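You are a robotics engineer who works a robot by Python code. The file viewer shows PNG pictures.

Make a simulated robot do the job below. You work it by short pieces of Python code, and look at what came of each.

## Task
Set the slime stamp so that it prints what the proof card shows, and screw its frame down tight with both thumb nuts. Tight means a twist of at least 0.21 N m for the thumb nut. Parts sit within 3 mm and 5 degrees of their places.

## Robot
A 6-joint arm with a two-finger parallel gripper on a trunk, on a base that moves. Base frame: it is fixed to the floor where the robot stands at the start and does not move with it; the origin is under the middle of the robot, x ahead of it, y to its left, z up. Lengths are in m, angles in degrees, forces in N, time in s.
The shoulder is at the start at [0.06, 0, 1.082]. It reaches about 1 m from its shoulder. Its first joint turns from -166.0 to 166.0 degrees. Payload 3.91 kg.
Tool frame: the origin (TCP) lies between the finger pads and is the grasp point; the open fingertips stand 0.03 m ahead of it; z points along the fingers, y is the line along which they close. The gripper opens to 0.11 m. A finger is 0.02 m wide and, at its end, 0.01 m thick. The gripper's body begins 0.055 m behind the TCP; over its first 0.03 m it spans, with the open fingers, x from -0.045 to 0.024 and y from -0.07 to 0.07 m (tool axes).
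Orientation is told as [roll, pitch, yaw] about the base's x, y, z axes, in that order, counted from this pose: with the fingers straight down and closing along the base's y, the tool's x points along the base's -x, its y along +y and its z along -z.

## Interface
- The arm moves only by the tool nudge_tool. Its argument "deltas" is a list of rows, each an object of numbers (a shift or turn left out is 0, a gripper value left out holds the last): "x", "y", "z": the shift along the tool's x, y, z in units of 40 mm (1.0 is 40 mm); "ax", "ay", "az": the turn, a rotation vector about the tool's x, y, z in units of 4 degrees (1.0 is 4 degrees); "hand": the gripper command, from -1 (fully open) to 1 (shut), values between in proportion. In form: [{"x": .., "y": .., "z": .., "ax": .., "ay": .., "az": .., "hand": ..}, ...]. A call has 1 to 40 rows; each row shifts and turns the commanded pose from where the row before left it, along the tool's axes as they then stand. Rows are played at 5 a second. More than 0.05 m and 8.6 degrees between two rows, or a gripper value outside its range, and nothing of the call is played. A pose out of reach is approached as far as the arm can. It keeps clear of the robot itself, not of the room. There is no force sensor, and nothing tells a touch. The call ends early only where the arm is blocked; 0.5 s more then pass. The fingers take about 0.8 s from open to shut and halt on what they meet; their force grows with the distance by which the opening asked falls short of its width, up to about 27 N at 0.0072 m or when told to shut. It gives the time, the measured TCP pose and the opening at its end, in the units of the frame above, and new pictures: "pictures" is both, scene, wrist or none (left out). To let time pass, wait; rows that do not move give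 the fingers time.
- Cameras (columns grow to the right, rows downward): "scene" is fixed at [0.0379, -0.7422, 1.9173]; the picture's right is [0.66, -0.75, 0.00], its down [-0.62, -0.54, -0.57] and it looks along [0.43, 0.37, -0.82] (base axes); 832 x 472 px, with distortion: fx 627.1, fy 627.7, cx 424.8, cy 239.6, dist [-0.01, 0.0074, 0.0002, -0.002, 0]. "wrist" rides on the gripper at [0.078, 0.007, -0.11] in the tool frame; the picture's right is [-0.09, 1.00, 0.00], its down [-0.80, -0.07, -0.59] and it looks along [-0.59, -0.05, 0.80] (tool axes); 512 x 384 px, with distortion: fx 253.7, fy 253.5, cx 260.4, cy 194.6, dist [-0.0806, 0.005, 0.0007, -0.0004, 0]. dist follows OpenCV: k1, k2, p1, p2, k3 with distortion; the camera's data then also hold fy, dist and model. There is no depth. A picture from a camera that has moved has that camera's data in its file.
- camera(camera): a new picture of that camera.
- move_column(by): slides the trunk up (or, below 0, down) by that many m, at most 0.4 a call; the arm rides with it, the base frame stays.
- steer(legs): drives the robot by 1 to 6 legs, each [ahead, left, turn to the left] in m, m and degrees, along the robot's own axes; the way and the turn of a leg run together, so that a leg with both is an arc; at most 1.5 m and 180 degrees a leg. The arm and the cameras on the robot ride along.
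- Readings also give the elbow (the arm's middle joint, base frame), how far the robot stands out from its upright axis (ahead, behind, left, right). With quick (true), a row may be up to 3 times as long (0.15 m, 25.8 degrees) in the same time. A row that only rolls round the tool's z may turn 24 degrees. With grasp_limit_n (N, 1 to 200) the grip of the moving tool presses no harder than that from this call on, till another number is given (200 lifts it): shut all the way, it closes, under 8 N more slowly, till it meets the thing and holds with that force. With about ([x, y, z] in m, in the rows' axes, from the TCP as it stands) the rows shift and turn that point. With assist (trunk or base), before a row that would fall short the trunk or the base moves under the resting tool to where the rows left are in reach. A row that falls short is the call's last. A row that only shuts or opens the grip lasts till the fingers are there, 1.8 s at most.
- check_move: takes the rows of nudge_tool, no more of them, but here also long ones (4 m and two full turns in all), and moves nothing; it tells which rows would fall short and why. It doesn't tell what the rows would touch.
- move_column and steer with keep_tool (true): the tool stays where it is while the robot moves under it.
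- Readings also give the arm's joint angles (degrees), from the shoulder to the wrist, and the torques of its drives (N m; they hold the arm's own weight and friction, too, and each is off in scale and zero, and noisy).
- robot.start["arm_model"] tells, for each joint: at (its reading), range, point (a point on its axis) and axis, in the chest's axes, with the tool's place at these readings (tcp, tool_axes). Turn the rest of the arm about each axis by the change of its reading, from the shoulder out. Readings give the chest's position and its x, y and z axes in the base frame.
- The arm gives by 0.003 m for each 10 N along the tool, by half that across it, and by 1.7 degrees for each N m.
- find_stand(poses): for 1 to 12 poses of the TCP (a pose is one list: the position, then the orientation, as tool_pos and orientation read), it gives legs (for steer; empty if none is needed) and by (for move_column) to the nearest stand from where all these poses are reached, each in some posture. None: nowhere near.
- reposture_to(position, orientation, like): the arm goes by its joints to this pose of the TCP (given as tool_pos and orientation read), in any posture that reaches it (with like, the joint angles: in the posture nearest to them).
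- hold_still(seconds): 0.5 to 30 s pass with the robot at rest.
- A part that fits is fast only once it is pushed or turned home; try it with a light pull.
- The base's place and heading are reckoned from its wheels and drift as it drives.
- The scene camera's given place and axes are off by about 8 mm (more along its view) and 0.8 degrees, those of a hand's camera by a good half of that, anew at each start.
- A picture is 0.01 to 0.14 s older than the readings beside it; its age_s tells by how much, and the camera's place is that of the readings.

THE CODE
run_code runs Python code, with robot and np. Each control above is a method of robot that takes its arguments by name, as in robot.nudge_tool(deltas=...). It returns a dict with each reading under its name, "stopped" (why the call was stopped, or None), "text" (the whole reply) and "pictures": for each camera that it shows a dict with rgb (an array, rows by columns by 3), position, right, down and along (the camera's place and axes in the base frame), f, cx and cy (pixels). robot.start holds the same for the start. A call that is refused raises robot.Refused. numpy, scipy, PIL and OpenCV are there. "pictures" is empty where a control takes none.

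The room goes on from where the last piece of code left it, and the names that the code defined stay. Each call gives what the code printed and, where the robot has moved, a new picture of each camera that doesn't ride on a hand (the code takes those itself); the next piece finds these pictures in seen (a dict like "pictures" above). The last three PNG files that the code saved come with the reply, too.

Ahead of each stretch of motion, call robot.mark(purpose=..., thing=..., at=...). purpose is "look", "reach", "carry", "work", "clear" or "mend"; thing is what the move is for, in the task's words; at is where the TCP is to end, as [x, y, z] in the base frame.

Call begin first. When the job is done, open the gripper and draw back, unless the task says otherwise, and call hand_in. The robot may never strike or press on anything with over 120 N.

Request:
begin()

```text
The code runs in /workdir/runs/start0.
time: 0.0
tool_pos: [0.4903, 0.1296, 1.0786]
orientation: [0.0, 0.0, 0.0]
width: 0.1099
joint angles: [-25.1, 26.0, 0.0, 90.5, 0.0, 63.4, 25.1]
joint torques: [0.19, -16.47, 0.21, -6.9, -0.98, -0.1, -0.07]
elbow: [0.1897, 0.0611, 1.4904]
trunk travel left (down, up): [-0.497, 0.043]
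robot x, y, heading: [-0.0012, -0.0001, -0.2]
stands out: [0.538, 0.28, 0.28, 0.28]
chest position: [0.0012, -0.0005, 1.0827]
chest axes: [[1.0, 0.0, -0.0008], [0.0, 1.0, -0.0005], [0.0008, 0.0005, 1.0]]
at 0 s; pictures: scene
```

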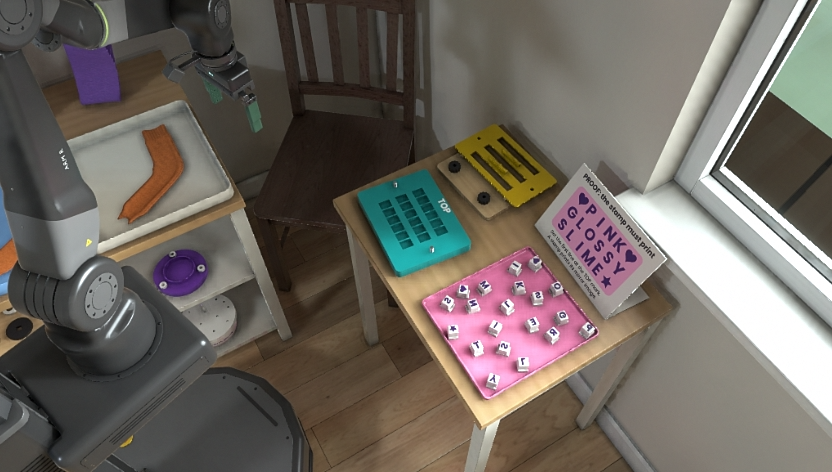

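```python
import numpy as np, cv2, json
from PIL import Image
s=robot.start
print({k:v for k,v in s.items() if k not in('pictures','text')})
p=s['pictures']['scene']
print({k:v for k,v in p.items() if k!='rgb'})
im=Image.fromarray(p['rgb'])
im.save('scene0.png')
im.crop((330,110,690,430)).resize((1440,1280),Image.LANCZOS).save('c0.png')
w=robot.camera(camera='wrist')
print(w['text'])
pw=w['pictures']['wrist']
print({k:v for k,v in pw.items() if k!='rgb'})
Image.fromarray(pw['rgb']).resize((1024,768),Image.LANCZOS).save('w0.png')
```

```text
{'stopped': None, 'time': 0.0, 'tool_pos': [0.4903, 0.1296, 1.0786], 'orientation': [0.0, 0.0, 0.0], 'width': 0.1099, 'joint angles': [-25.1, 26.0, 0.0, 90.5, 0.0, 63.4, 25.1], 'joint torques': [0.19, -16.47, 0.21, -6.9, -0.98, -0.1, -0.07], 'elbow': [0.1897, 0.0611, 1.4904], 'trunk travel left (down, up)': [-0.497, 0.043], 'robot x, y, heading': [-0.0012, -0.0001, -0.2], 'stands out': [0.538, 0.28, 0.28, 0.28], 'chest position': [0.0012, -0.0005, 1.0827], 'chest axes': [[1.0, 0.0, -0.0008], [0.0, 1.0, -0.0005], [0.0008, 0.0005, 1.0]], 'arm_model': {'at': [-25.09, 26.02, 0.0, 90.54, 0.0, 63.44, 25.09], 'range': [[-164.0, 164.0], [-84.0, 118.0], [0.0, 0.0], [2.0, 152.0], [-164.0, 164.0], [-115.0, 115.0], [-172.0, 172.0]], 'point': [[0.0593, -0.0005, -0.1798], [0.0591, -0.0005, 0.0002], [0.1103, 0.0234, 0.1161], [0.1889, 0.0602, 0.4087], [0.2621, 0.0944, 0.3125], [0.4881, 0.1284, 0.2033], [0.4881, 0.1284, 0.1333]], 'axis': [[0.0008, 0.0005, -1.0], [-0.424, 0.9057, 0.0001], [0.0, 0.0, 0.0], [-0.424, 0.9057, 0.0001], [0.8105, 0.3795, -0.4462], [-0.424, 0.9057, 0.0001], [0.0008, 0.0005, -1.0]], 'slides': [False, False, False, False, False, False, False], 'tcp': [0.4883, 0.1285, -0.0017], 'tool_axes': [[-1.0, 0.0, -0.0008], [0.0, 1.0, 0.0005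], [0.0008, 0.0005, -1.0]]}}
{'position': array([ 0.0379, -0.7422,  1.9173]), 'right': array([ 0.6568, -0.7541,  0.    ]), 'down': array([-0.6209, -0.5407, -0.5676]), 'along': array([ 0.428 ,  0.3728, -0.8233]), 'f': 627.1, 'cx': 424.8, 'cy': 239.6, 'fy': 627.7, 'dist': array([-0.01  ,  0.0074,  0.0002, -0.002 ,  0.    ]), 'model': 'radial', 'age_s': 0.025}
taken
{'position': array([0.4113, 0.1373, 1.1888]), 'right': array([ 8.850e-02,  9.961e-01, -5.000e-04]), 'down': array([ 0.8015, -0.0708,  0.5938]), 'along': array([ 0.5914, -0.0529, -0.8046]), 'f': 253.7, 'cx': 260.4, 'cy': 194.6, 'fy': 253.5, 'dist': array([-0.0806,  0.005 ,  0.0007, -0.0004,  0.    ]), 'model': 'radial', 'age_s': 0.053}
at 0 s; pictures: scene0.png, c0.png, w0.png
```

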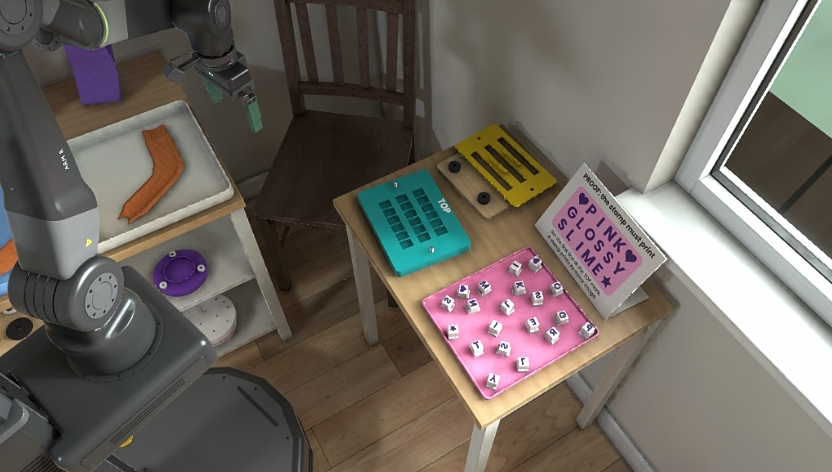

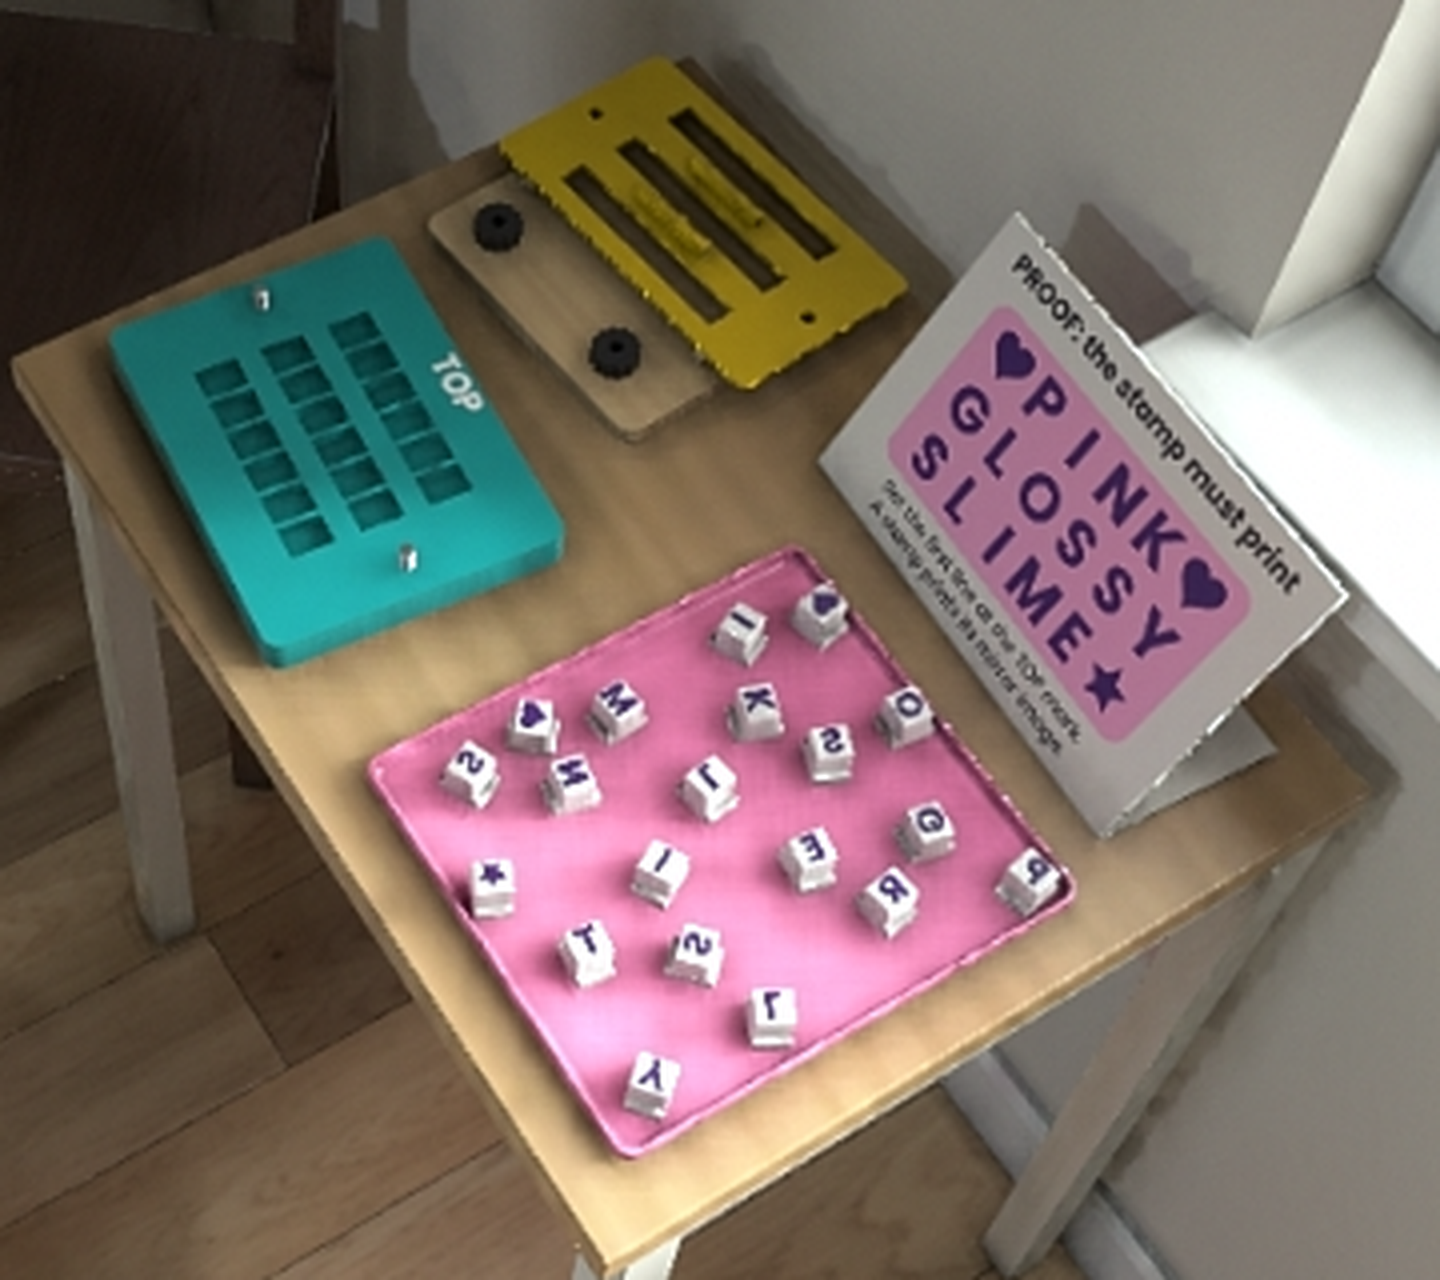

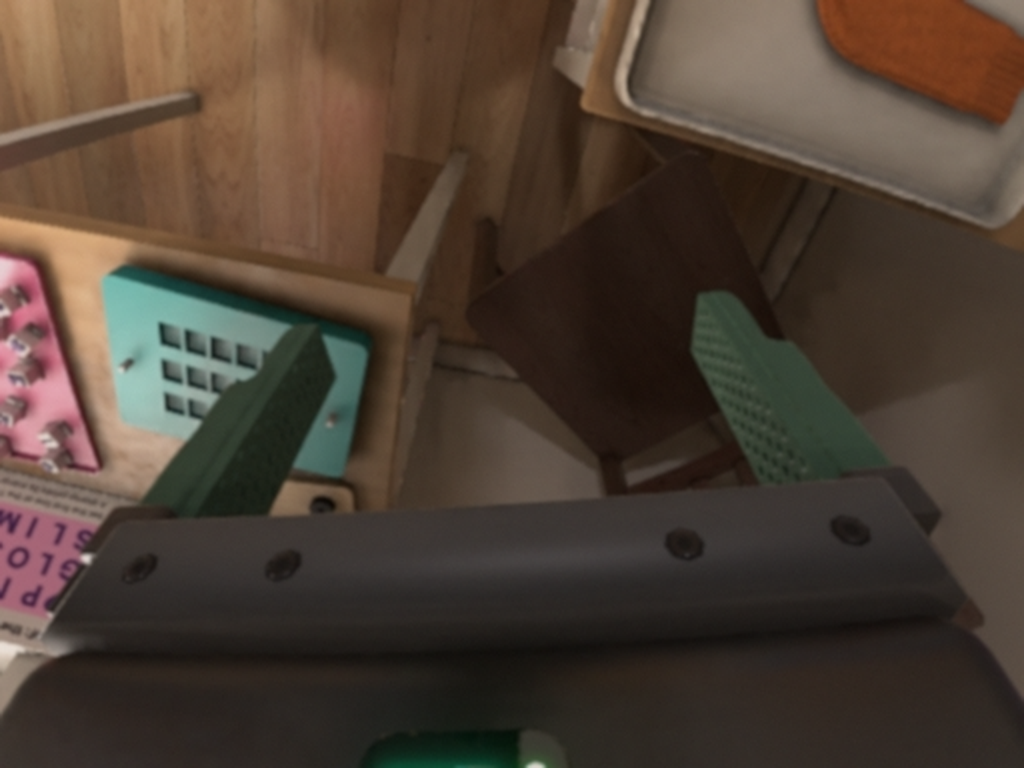

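```python
from scipy.spatial.transform import Rotation as Rot
from scipy.optimize import least_squares
def K_of(c): return np.array([[c['f'],0,c['cx']],[0,c['fy'],c['cy']],[0,0,1.]])
def Rc(c):
    R=np.array([c['right'],c['down'],c['along']],float)
    u,_,vt=np.linalg.svd(R); return u@vt
def ray(c,uv):
    uv=np.array(uv,float).reshape(-1,1,2)
    n=cv2.undistortPointsIter(uv,K_of(c),np.array(c['dist'],float),None,None,(cv2.TERM_CRITERIA_COUNT|cv2.TERM_CRITERIA_EPS,50,1e-9)).reshape(-1,2)
    d=np.c_[n,np.ones(len(n))]@Rc(c)
    return d/np.linalg.norm(d,axis=1,keepdims=True)
def onz(c,uv,z):
    d=ray(c,uv); p=np.array(c['position'],float)
    return p+d*((z-p[2])/d[:,2:3])
def proj(c,P):
    P=np.array(P,float).reshape(-1,3)
    q=(P-np.array(c['position']))@Rc(c).T
    x=q[:,0]/q[:,2]; y=q[:,1]/q[:,2]; k1,k2,p1,p2,k3=c['dist']
    r2=x*x+y*y; f=1+k1*r2+k2*r2**2+k3*r2**3
    xd=x*f+2*p1*x*y+p2*(r2+2*x*x); yd=y*f+p1*(r2+2*y*y)+2*p2*x*y
    return np.c_[c['f']*xd+c['cx'],c['fy']*yd+c['cy']]
def tri(obs):
    A=np.zeros((3,3));b=np.zeros(3)
    for c,uv in obs:
        d=ray(c,uv)[0];M=np.eye(3)-np.outer(d,d);A+=M;b+=M@np.array(c['position'])
    P=np.linalg.solve(A,b)
    return P,[np.round(proj(c,P)[0]-uv,1) for c,uv in obs]
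def grab(cam,n=6):
    ps=[robot.camera(camera=cam)['pictures'][cam] for i in range(n)]
    c=dict(ps[-1]); c['rgb']=np.mean([q['rgb'].astype(np.float32) for q in ps],axis=0)
    return c
def u8(a): return np.clip(a,0,255).astype(np.uint8)
def ortho(c,z,x0,x1,y0,y1,res=0.0005):
    # picture: up = +x, left = +y
    xs=np.arange(x1,x0,-res); ys=np.arange(y1,y0,-res)
    X,Y=np.meshgrid(xs,ys,indexing='ij')
    uv=proj(c,np.c_[X.ravel(),Y.ravel(),np.full(X.size,z)]).reshape(*X.shape,2).astype(np.float32)
    return cv2.remap(c['rgb'].astype(np.float32),uv[...,0],uv[...,1],cv2.INTER_CUBIC)
S0=grab('scene',8); W0=grab('wrist',8)
def sc(u,v): return (330+(u+.5)/4-.5,110+(v+.5)/4-.5)
def wc(u,v): return ((u+.5)/2-.5,(v+.5)/2-.5)
print('table corner',tri([(S0,sc(12,358)),(W0,wc(413,293))]))
print('stud R',tri([(S0,sc(407,548)),(W0,wc(122,370))]))
print('stud L',tri([(S0,sc(260,290)),(W0,wc(331,424))]))
print('nut',tri([(S0,sc(498,220)),(W0,wc(322,508))]))
print('body corner',tri([(S0,sc(275,652)),(W0,wc(105,278))]))
Image.fromarray(u8(W0['rgb'])).crop((0,90,240,340)).resize((1200,1250),Image.LANCZOS).save('w0.png')
```

```text
table corner (array([0.5942749 , 0.02115376, 0.76285432]), [array([ 2.6, -3.4]), array([-0.6, -5.6])])
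stud R (array([ 0.62147319, -0.26016634,  0.80870564]), [array([ 2.7, -4.1]), array([-1.1, -5.5])])
stud L (array([ 0.70218453, -0.07762537,  0.8085491 ]), [array([ 2. , -4.4]), array([-1.3, -5.6])])
nut (array([ 0.84142723, -0.13879613,  0.79404965]), [array([ 1.2, -3.8]), array([-1.1, -3.9])])
body corner (array([ 0.5371525 , -0.24312475,  0.78804036]), [array([ 3.6, -4.2]), array([-1.2, -6.6])])
at 0 s; pictures: w0.png
```

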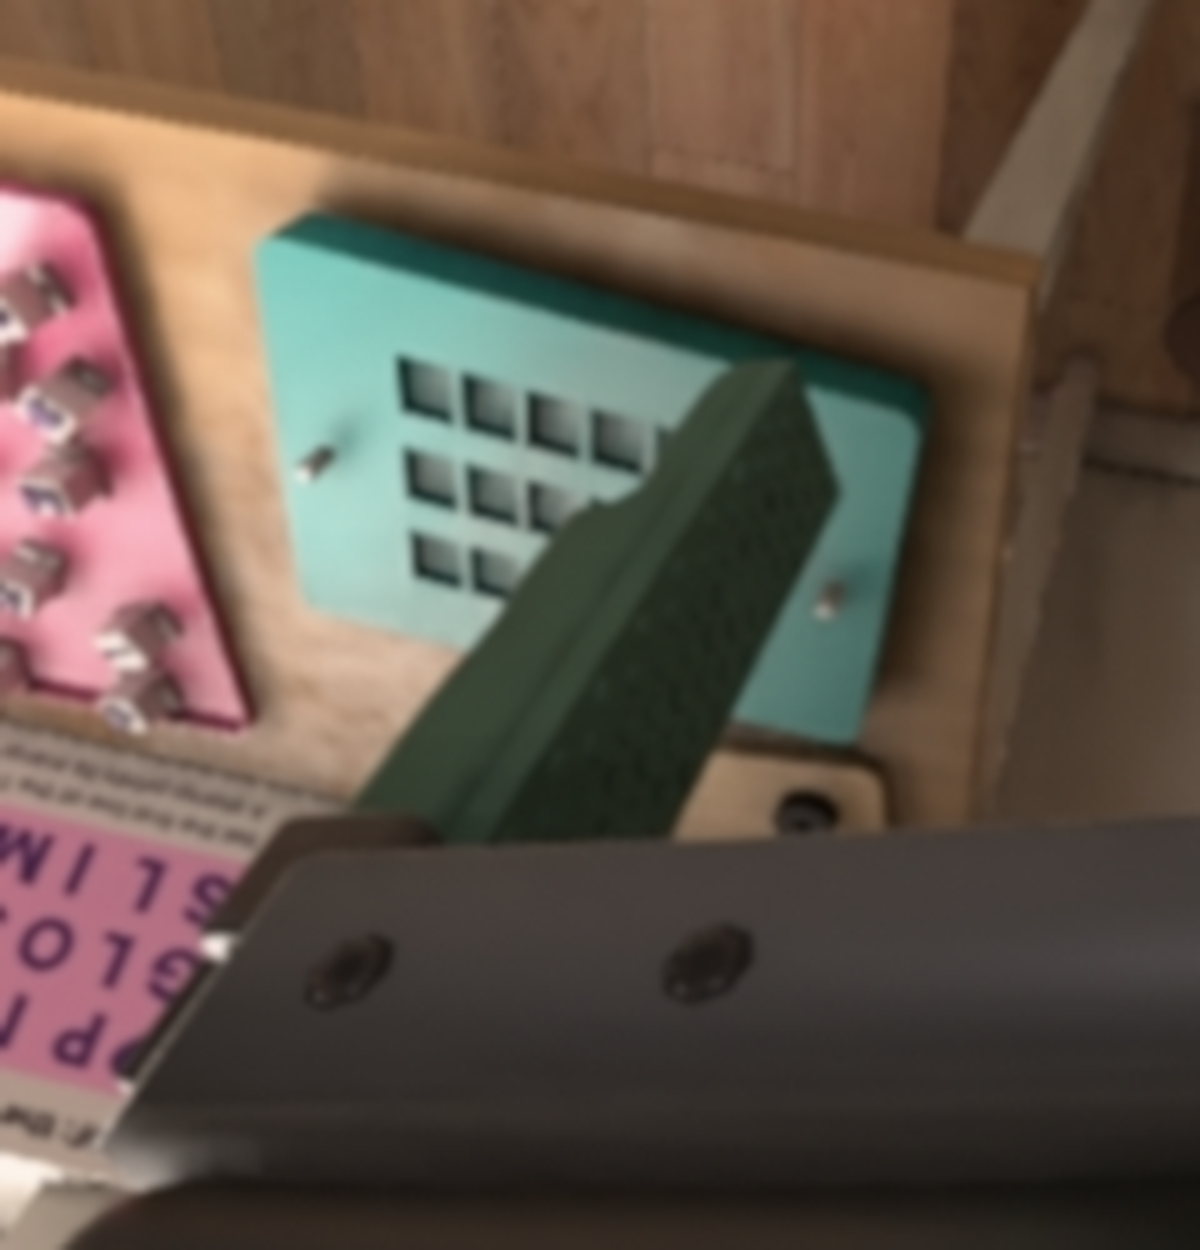

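```python
from PIL import ImageDraw
def grid_save(img,x0,x1,y0,y1,res,name,step=0.05,pts=None):
    im=Image.fromarray(u8(img)); d=ImageDraw.Draw(im)
    for x in np.arange(np.ceil(x0/step)*step,x1,step):
        v=(x1-x)/res; d.line([(0,v),(12,v)],fill=(255,255,0)); d.text((14,v-5),'%.3f'%x,fill=(255,255,0))
    for y in np.arange(np.ceil(y0/step)*step,y1,step):
        u=(y1-y)/res; d.line([(u,0),(u,12)],fill=(255,255,0)); d.text((u-12,14),'%.3f'%y,fill=(255,255,0))
    if pts is not None:
        for P in pts:
            u=(y1-P[1])/res; v=(x1-P[0])/res; d.line([(u-4,v),(u+4,v)],fill=(255,0,0)); d.line([(u,v-4),(u,v+4)],fill=(255,0,0))
    im.save(name)
b=(0.35,1.05,-0.8,0.08)
grid_save(ortho(S0,0.785,*b,res=0.0006),*b,0.0006,'o.png')
```

```text
at 0 s; pictures: o.png
```

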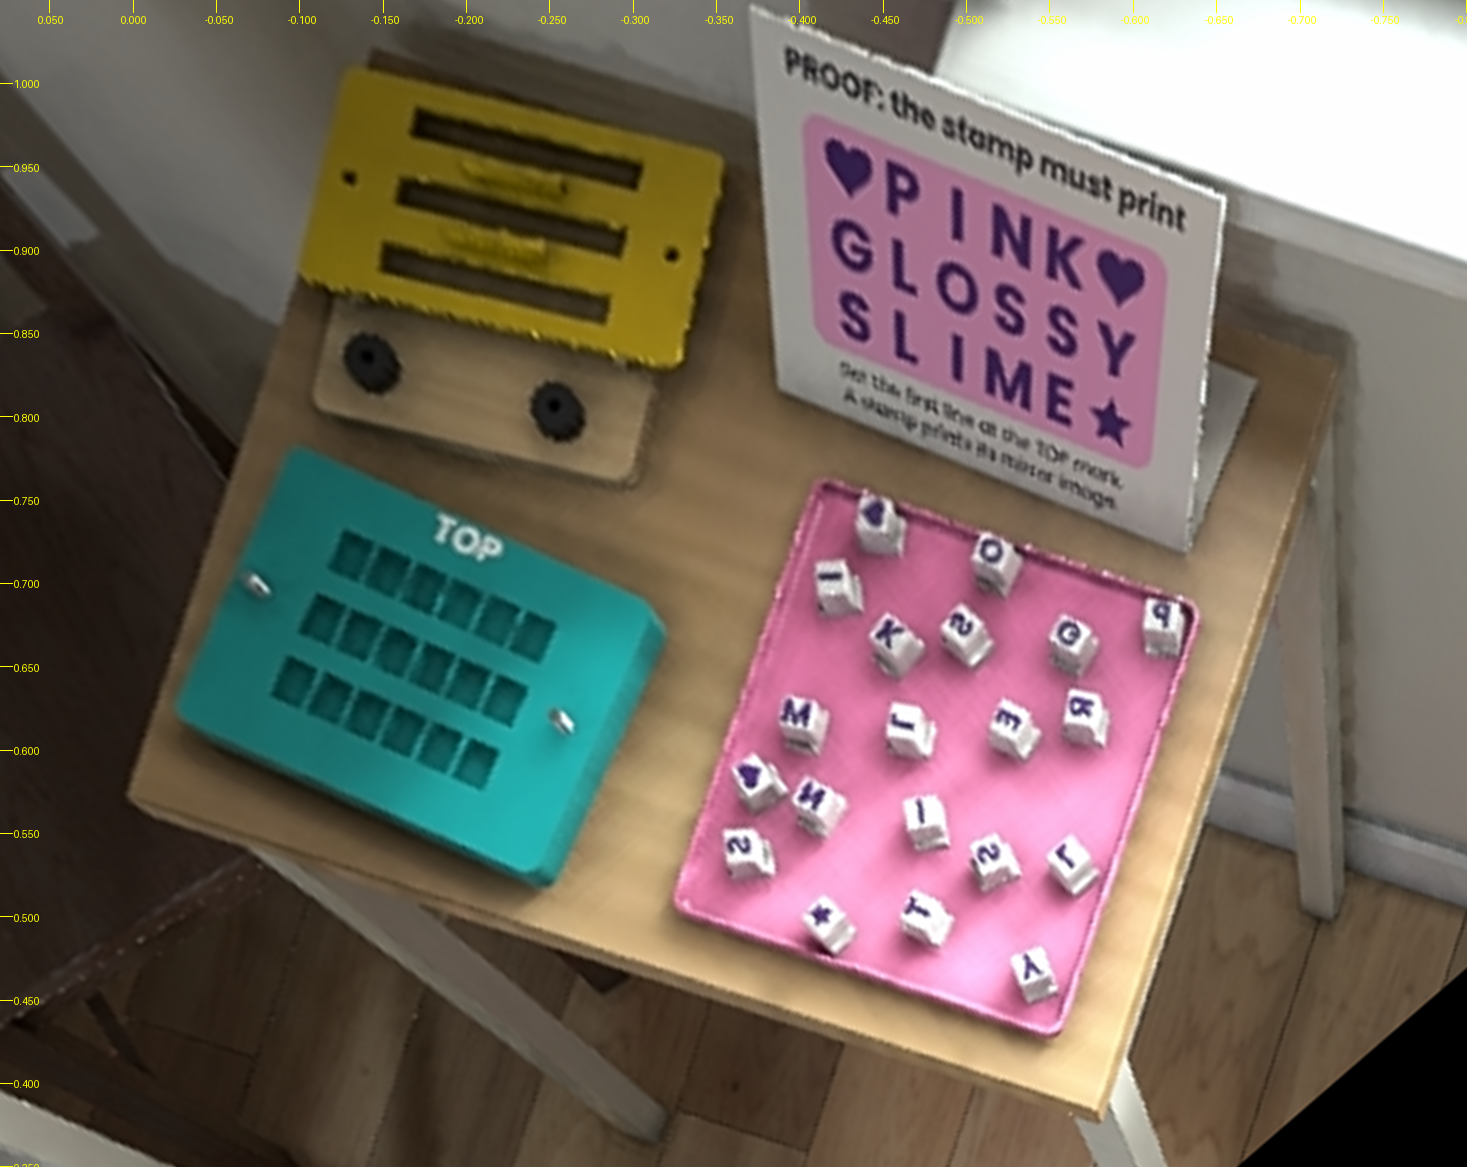

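```python
poses=[[0.68,-0.62,0.81,0,0,90],[0.74,-0.44,0.81,0,0,60],[0.47,-0.54,0.81,0,0,-80],[0.93,-0.23,0.85,0,0,77],[0.93,-0.23,0.93,0,0,77],[0.83,-0.14,0.81,0,0,0],[0.70,-0.075,0.84,0,0,0],[0.6,-0.2,0.84,0,0,66],[0.6,-0.2,0.84,0,0,-114],[0.5,-0.41,0.81,0,0,0],[0.53,-0.36,0.9,0,0,0]]
r=robot.find_stand(poses=poses); print(r['text'])
am=robot.start['arm_model']
P=np.array(am['point']);A=np.array(am['axis'])
print(np.linalg.norm(P[3]-P[1]),np.linalg.norm(P[5]-P[3]))
Image.fromarray(u8(S0['rgb'])).crop((0,150,420,472)).resize((1260,966),Image.LANCZOS).save('c0.png')
Image.fromarray(u8(S0['rgb'])).crop((425,115,570,230)).resize((1450,1150),Image.BICUBIC).save('c1.png')
```

```text
legs: [[0.3, -0.075, 0.0]]
by: 0.0
0.4329027373440829 0.3692709574282819
at 0 s; pictures: scene, c0.png, c1.png
```

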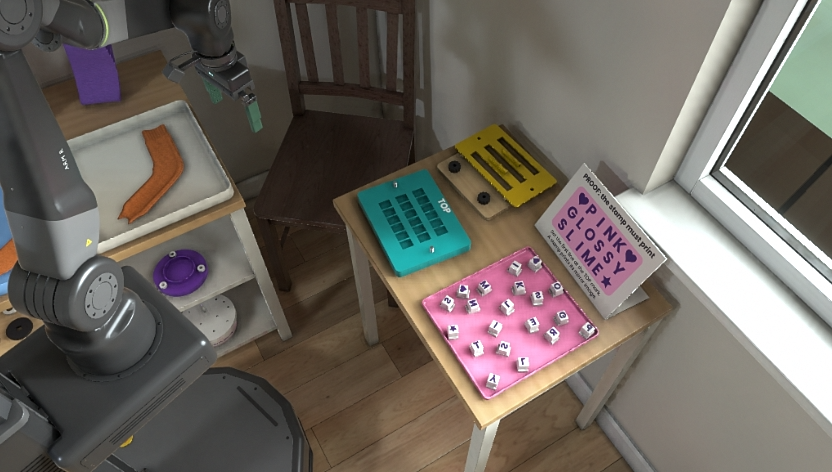

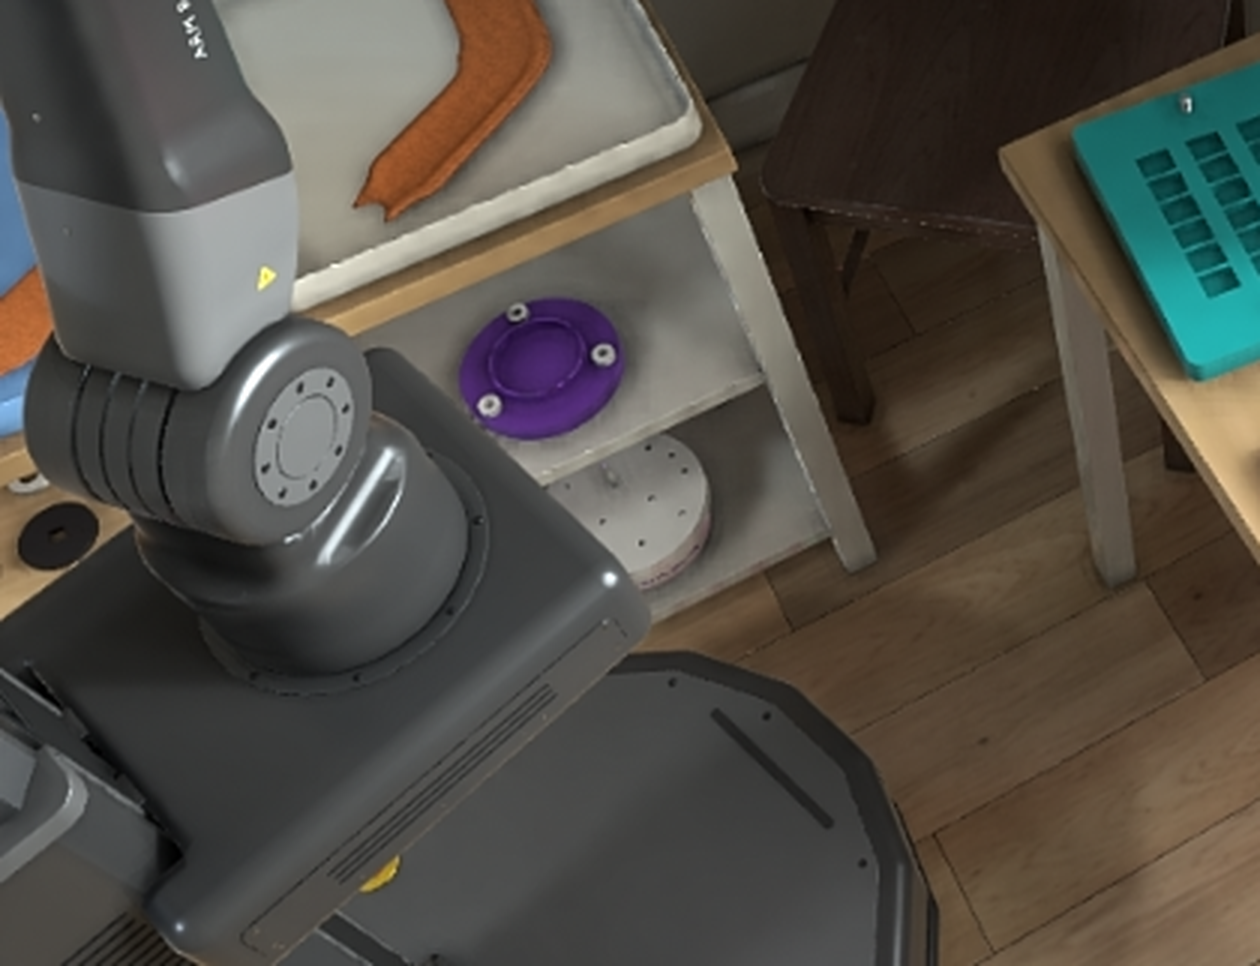

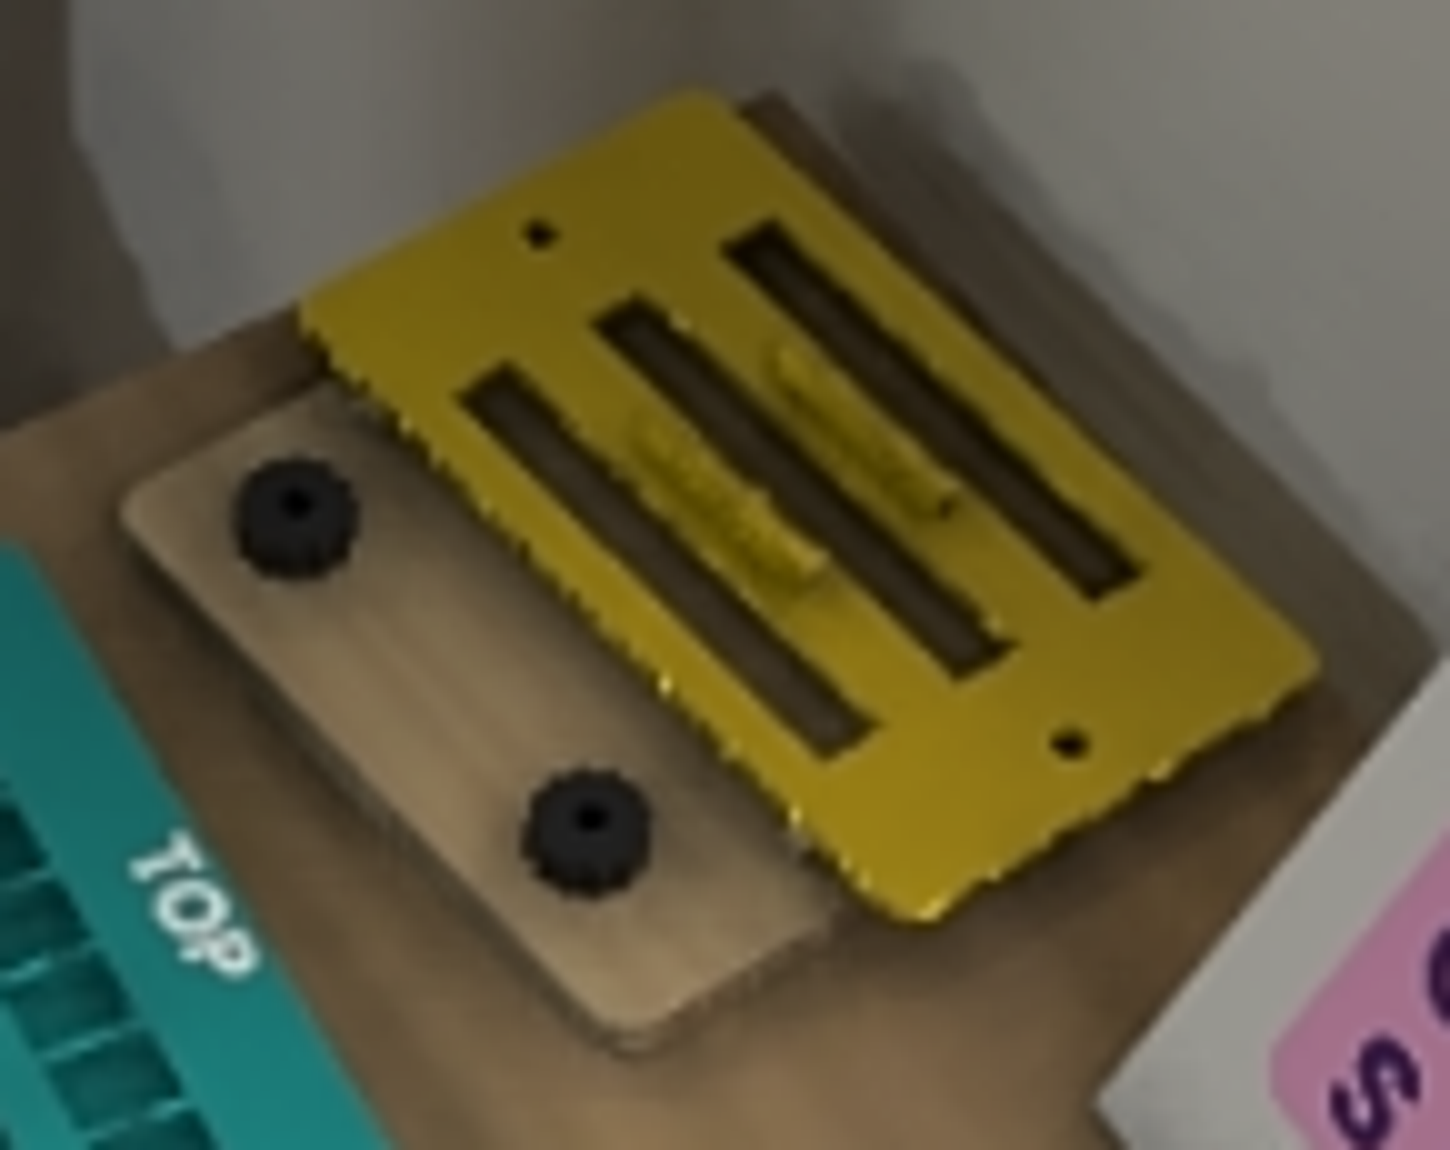

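```python
R0=np.diag([-1.,1,-1])
def Rof(o): return Rot.from_euler('xyz',o,degrees=True).as_matrix()@R0
def Oof(R): return Rot.from_matrix(R@R0.T).as_euler('xyz',degrees=True)
JP=np.array(am['point']);JA=np.array(am['axis']);JAT=np.array(am['at'])
def fk(q):
    p=np.array(am['tcp']);R=np.array(am['tool_axes']).T
    for i in range(6,-1,-1):
        if i==2: continue
        r=Rot.from_rotvec(JA[i]/np.linalg.norm(JA[i])*np.radians(q[i]-JAT[i])).as_matrix()
        p=JP[i]+r@(p-JP[i]);R=r@R
    return p,R
def ik(p,R,q0):
    def f(x):
        q=np.insert(x,2,0);pp,RR=fk(q)
        return np.r_[(pp-p)*10,Rot.from_matrix(RR@R.T).as_rotvec()]
    r=least_squares(f,np.delete(q0,2));return np.insert(r.x,2,0),np.abs(r.fun).max()
for st in [(0.15,-0.2),(0.18,-0.2),(0.2,-0.15)]:
    print(st)
    for ps in poses:
        p=np.array(ps[:3])-np.array([st[0],st[1],1.0827])
        q0=JAT.copy();q0[0]=-np.degrees(np.arctan2(p[1],p[0]-.06))-8;q0[6]=-ps[5]-q0[0]
        q,e=ik(p,Rof(ps[3:]),q0);print('  ',ps,np.round(q),round(e,4))
print('legs',onz(S0,[(372,343),(283,290),(287,338),(583,425)],0).round(3))
print('platform',onz(S0,[(215,355),(60,470),(125,268)],0.88).round(3))
```

```text
(0.15, -0.2)
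   [0.68, -0.62, 0.81, 0, 0, 90] [  36.   69.    0.   61.   -0.   50. -126.] 0.0
   [0.74, -0.44, 0.81, 0, 0, 60] [ 18.  65.   0.  72.  -0.  43. -78.] 0.0
   [0.47, -0.54, 0.81, 0, 0, -80] [ 44.  56.   0. 101.  -0.  23.  36.] 0.0
   [0.93, -0.23, 0.85, 0, 0, 77] [ -3.  76.   0.  37.  -0.  68. -74.] 0.0
   [0.93, -0.23, 0.93, 0, 0, 77] [ -3.  70.   0.  36.  -0.  74. -74.] 0.0
   [0.83, -0.14, 0.81, 0, 0, 0] [-12.  68.   0.  63.  -0.  49.  12.] 0.0
   [0.7, -0.075, 0.84, 0, 0, 0] [-22.  56.   0.  88.  -0.  36.  22.] 0.0
   [0.6, -0.2, 0.84, 0, 0, 66] [-10.  50.   0. 108.  -0.  22. -56.] 0.0
   [0.6, -0.2, 0.84, 0, 0, -114] [-10.  50.   0. 108.  -0.  22. 124.] 0.0
   [0.5, -0.41, 0.81, 0, 0, 0] [ 25.  54.   0. 113.  -0.  13. -25.] 0.0
   [0.53, -0.36, 0.9, 0, 0, 0] [ 16.  39.   0. 114.  -0.  27. -16.] 0.0
(0.18, -0.2)
   [0.68, -0.62, 0.81, 0, 0, 90] [  37.   67.    0.   66.   -0.   47. -127.] 0.0
   [0.74, -0.44, 0.81, 0, 0, 60] [ 19.  63.   0.  77.  -0.  40. -79.] 0.0
   [0.47, -0.54, 0.81, 0, 0, -80] [ 47.  55.   0. 104.  -0.  21.  33.] 0.0
   [0.93, -0.23, 0.85, 0, 0, 77] [ -3.  72.   0.  46.  -0.  62. -74.] 0.0
   [0.93, -0.23, 0.93, 0, 0, 77] [ -3.  65.   0.  45.  -0.  69. -74.] 0.0
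   [0.83, -0.14, 0.81, 0, 0, 0] [-12.  66.   0.  69.  -0.  45.  12.] 0.0
   [0.7, -0.075, 0.84, 0, 0, 0] [-23.  54.   0.  93.  -0.  33.  23.] 0.0
   [0.6, -0.2, 0.84, 0, 0, 66] [-10.  49.   0. 113.  -0.  18. -55.] 0.0
   [0.6, -0.2, 0.84, 0, 0, -114] [-10.  49.   0. 113.  -0.  18. 125.] 0.0
   [0.5, -0.41, 0.81, 0, 0, 0] [ 28.  54.   0. 117.  -0.  10. -27.] 0.0
   [0.53, -0.36, 0.9, 0, 0, 0] [ 17.  38.   0. 118.  -0.  24. -17.] 0.0
(0.2, -0.15)
   [0.68, -0.62, 0.81, 0, 0, 90] [  42.   69.    0.   61.   -0.   50. -132.] 0.0
   [0.74, -0.44, 0.81, 0, 0, 60] [ 24.  63.   0.  76.  -0.  41. -84.] 0.0
   [0.47, -0.54, 0.81, 0, 0, -80] [53. 56.  0. 99. -0. 25. 27.] 0.0
   [0.93, -0.23, 0.85, 0, 0, 77] [  1.  70.   0.  50.  -0.  60. -78.] 0.0
   [0.93, -0.23, 0.93, 0, 0, 77] [  1.  63.   0.  50.  -0.  67. -78.] 0.0
   [0.83, -0.14, 0.81, 0, 0, 0] [-8. 64.  0. 74. -0. 42.  8.] 0.0
   [0.7, -0.075, 0.84, 0, 0, 0] [-18.  53.   0.  98.  -0.  29.  18.] 0.0
   [0.6, -0.2, 0.84, 0, 0, 66] [ -3.  49.   0. 116.  -0.  16. -63.] 0.0
   [0.6, -0.2, 0.84, 0, 0, -114] [ -3.  49.   0. 116.  -0.  16. 117.] 0.0
   [0.5, -0.41, 0.81, 0, 0, 0] [ 37.  54.   0. 114.  -0.  13. -36.] 0.0
   [0.53, -0.36, 0.9, 0, 0, 0] [ 27.  38.   0. 116.  -0.  25. -27.] 0.0
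legs [[ 0.604 -0.016 -0.   ]
 [ 0.545  0.361  0.   ]
 [ 0.43   0.211  0.   ]
 [ 0.832 -0.7    0.   ]]
platform [[ 0.143 -0.155  0.88 ]
 [-0.145 -0.126  0.88 ]
 [ 0.143  0.124  0.88 ]]
at 0 s; pictures: none, as the robot has not moved
```

```python
LOG=[]   # wrist views with readings
ST={'r':robot.start}
def upd(r):
    ST['r']=r
    if r.get('stopped'): print('STOPPED:',r['stopped'])
    return r
def snap(name,n=6):
    c=grab('wrist',n); r=ST['r']
    c['name']=name; c['tp']=np.array(r['tool_pos']); c['to']=np.array(r['orientation']); c['q']=np.array(r['joint angles']); c['w']=r['width']
    c['chest']=np.array(r['chest position']); c['chax']=np.array(r['chest axes'])
    LOG.append(c); return c
def show(c,name,box=None,k=2,gain=1.0):
    im=Image.fromarray(u8(c['rgb']*gain))
    if box: im=im.crop(box)
    im.resize((int(im.width*k),int(im.height*k)),Image.BICUBIC).save(name)
robot.mark(purpose='reach',thing='letter tiles of the slime stamp',at=[0.67,-0.07,1.08])
r=upd(robot.steer(legs=[[0.18,-0.2,0]])); print(r['text'])
c=snap('drive'); show(c,'w.png',k=2.5)
```

```text
time: 2.2
tool_pos: [0.6736, -0.0727, 1.0791]
orientation: [-0.1, 0.1, 0.1]
width: 0.1099
joint angles: [-25.1, 26.1, 0.0, 90.4, 0.0, 63.6, 25.1]
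joint torques: [0.24, -16.44, 0.34, -6.9, -0.95, -0.1, -0.07]
elbow: [0.3753, -0.1426, 1.4876]
trunk travel left (down, up): [-0.497, 0.043]
robot x, y, heading: [0.1836, -0.203, -0.1]
stands out: [0.538, 0.28, 0.28, 0.28]
chest position: [0.1838, -0.2023, 1.0825]
chest axes: [[1.0, 0.0016, -0.0009], [-0.0016, 1.0, -0.0004], [0.0009, 0.0004, 1.0]]
at 2 s; pictures: scene, w.png
```

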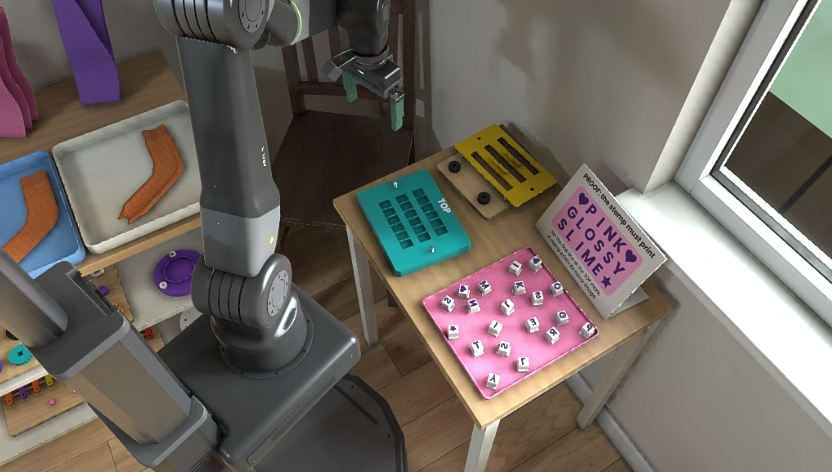

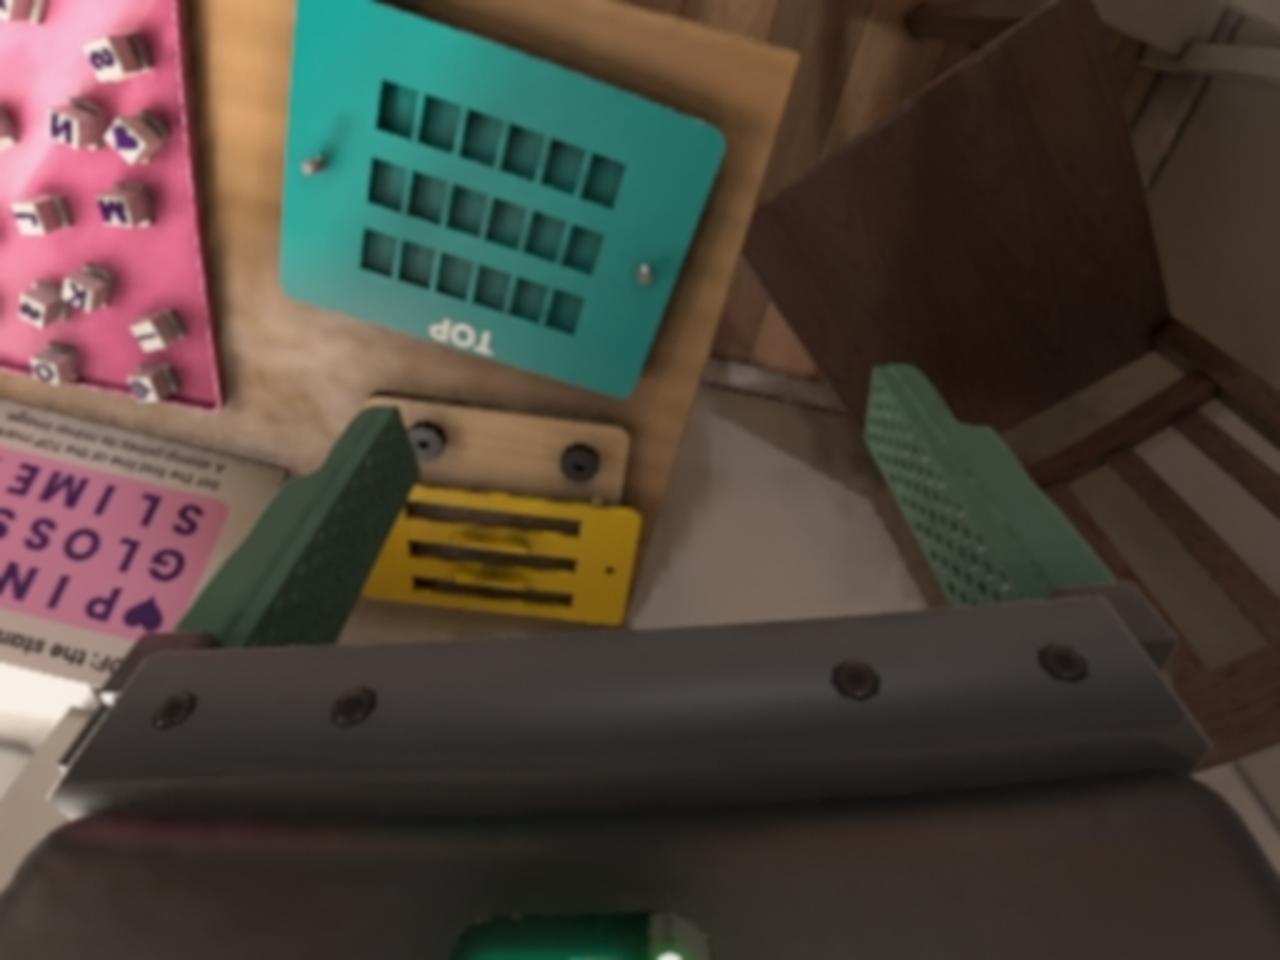

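```python
def hand_of(w): return float(np.clip(1-w/0.055,-1,1))
CMD={'p':np.array(ST['r']['tool_pos']),'R':Rof(ST['r']['orientation']),'yaw':0.1,'w':0.11}
def rows_from(seq,p,R):
    rows=[]
    for (pn,Rn,w) in seq:
        d=R.T@(pn-p)/0.04; a=np.degrees(Rot.from_matrix(R.T@Rn).as_rotvec())/4
        row=dict(x=float(d[0]),y=float(d[1]),z=float(d[2]),ax=float(a[0]),ay=float(a[1]),az=float(a[2]))
        if w is not None: row['hand']=hand_of(w)
        rows.append(row); p,R=pn,Rn
    return rows
def plan(wps,v=0.04,wv=8.2,ease=True,minrows=1):
    # wps: list of (pos, yaw, width or None); polyline, corners rounded by the sampling
    pts=[np.r_[CMD['p'],CMD['yaw'],CMD['w']]]
    for wp in wps:
        pts.append(np.r_[wp[0],wp[1] if wp[1] is not None else pts[-1][3],wp[2] if wp[2] is not None else pts[-1][4]])
    pts=np.array(pts)
    vs=[wp[3] if len(wp)>3 else v for wp in wps]
    dur=np.array([max(np.linalg.norm(b[:3]-a[:3])/vv,abs(b[3]-a[3])/wv,1e-3) for a,b,vv in zip(pts[:-1],pts[1:],vs)])
    T=np.r_[0,np.cumsum(dur)]
    n=max(int(np.ceil(T[-1]+(1.0 if ease and T[-1]>2 else 0))),minrows)
    st=np.ones(n)
    if ease and T[-1]>2: st[0]=st[-1]=0.5
    ts=np.cumsum(st)/st.sum()*T[-1]
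    return np.array([[np.interp(t,T,pts[:,k]) for k in range(5)] for t in ts])
def play(S,tilt=(0,0),**kw):
    r=None
    for i in range(0,len(S),40):
        part=S[i:i+40]
        seq=[(s[:3].copy(),Rof([tilt[0],tilt[1],s[3]]),s[4]) for s in part]
        rows=rows_from(seq,CMD['p'],CMD['R'])
        r=upd(robot.nudge_tool(deltas=rows,**kw))
        CMD.update(p=seq[-1][0],R=seq[-1][1],yaw=part[-1][3],w=part[-1][4])
        if r.get('stopped'): break
    e=np.array(r['tool_pos'])-CMD['p']
    print('t',r['time'],'pos',r['tool_pos'],'ori',r['orientation'],'w',r['width'],'err mm',np.round(e*1000,1),'rows',len(S))
    return r
def go(wps,v=0.04,wv=8.2,ease=True,minrows=1,**kw): return play(plan(wps,v,wv,ease,minrows),**kw)
robot.mark(purpose='reach',thing='letter tile M',at=[0.62,-0.40,0.82])
r=go([([0.665,-0.14,1.0],-50,0.08)]); print(r['text'])
c=snap('A'); show(c,'w.png',k=2.5)
```

```text
t 5.2 pos [0.6637, -0.1397, 0.9993] ori [-0.1, 0.0, -50.1] w 0.0807 err mm [-1.3  0.3 -0.7] rows 8
time: 5.2
tool_pos: [0.6637, -0.1397, 0.9993]
orientation: [-0.1, 0.0, -50.1]
width: 0.0807
joint angles: [-17.1, 30.8, 0.0, 99.5, 0.0, 49.8, 67.2]
joint torques: [-0.06, -17.17, 0.2, -5.27, -0.84, -0.2, -0.05]
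elbow: [0.4103, -0.1499, 1.475]
joints allow a turn about the tool's z of: [100.0, -240.0]
trunk travel left (down, up): [-0.497, 0.043]
robot x, y, heading: [0.1836, -0.2031, -0.1]
stands out: [0.539, 0.28, 0.28, 0.28]
chest position: [0.1838, -0.2026, 1.0825]
chest axes: [[1.0, 0.0017, -0.0008], [-0.0017, 1.0, -0.0003], [0.0008, 0.0003, 1.0]]
at 5 s; pictures: scene, w.png
```

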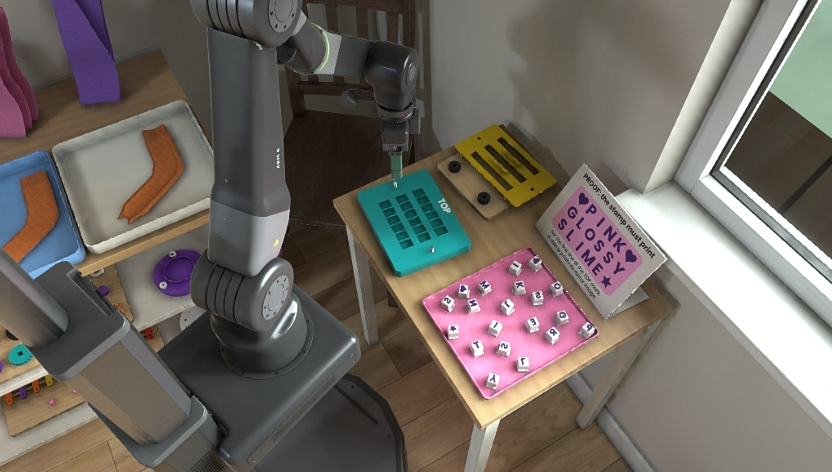

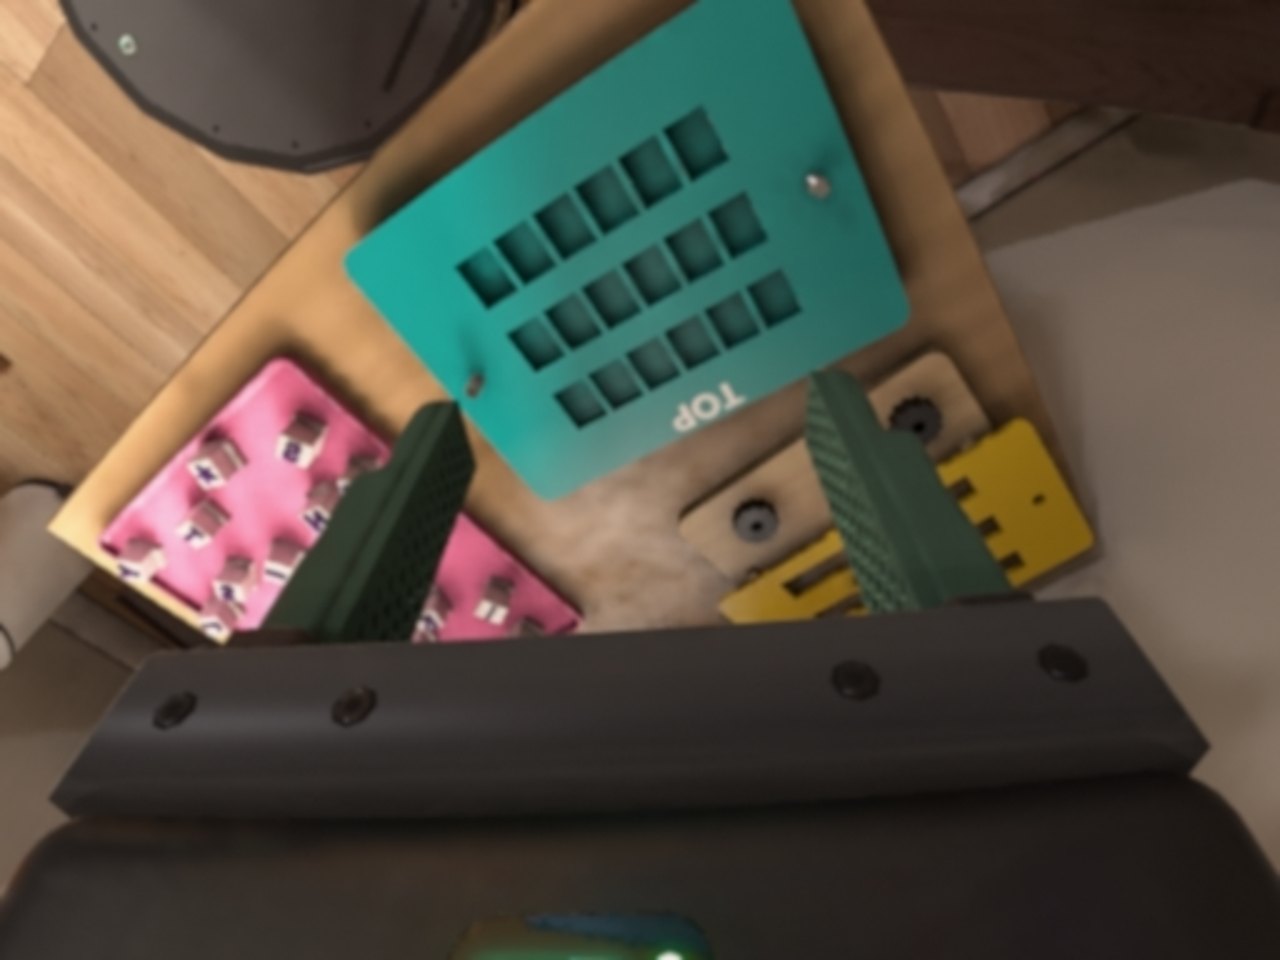

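```python
r=go([([0.655,-0.19,0.945],-92,0.05)])
c=snap('B'); show(c,'wB.png',k=2.5)
r=go([([0.62,-0.39,0.925],-97,0.036)])
c=snap('C'); show(c,'wC.png',box=(0,0,512,270),k=3)
```

```text
t 7.6 pos [0.6547, -0.1912, 0.9463] ori [-0.2, 0.1, -91.8] w 0.05 err mm [-0.3 -1.2  1.3] rows 7
t 9.8 pos [0.6181, -0.3915, 0.925] ori [-0.3, 0.1, -97.3] w 0.0398 err mm [-1.9 -1.5  0. ] rows 7
at 10 s; pictures: scene, wB.png, wC.png
```

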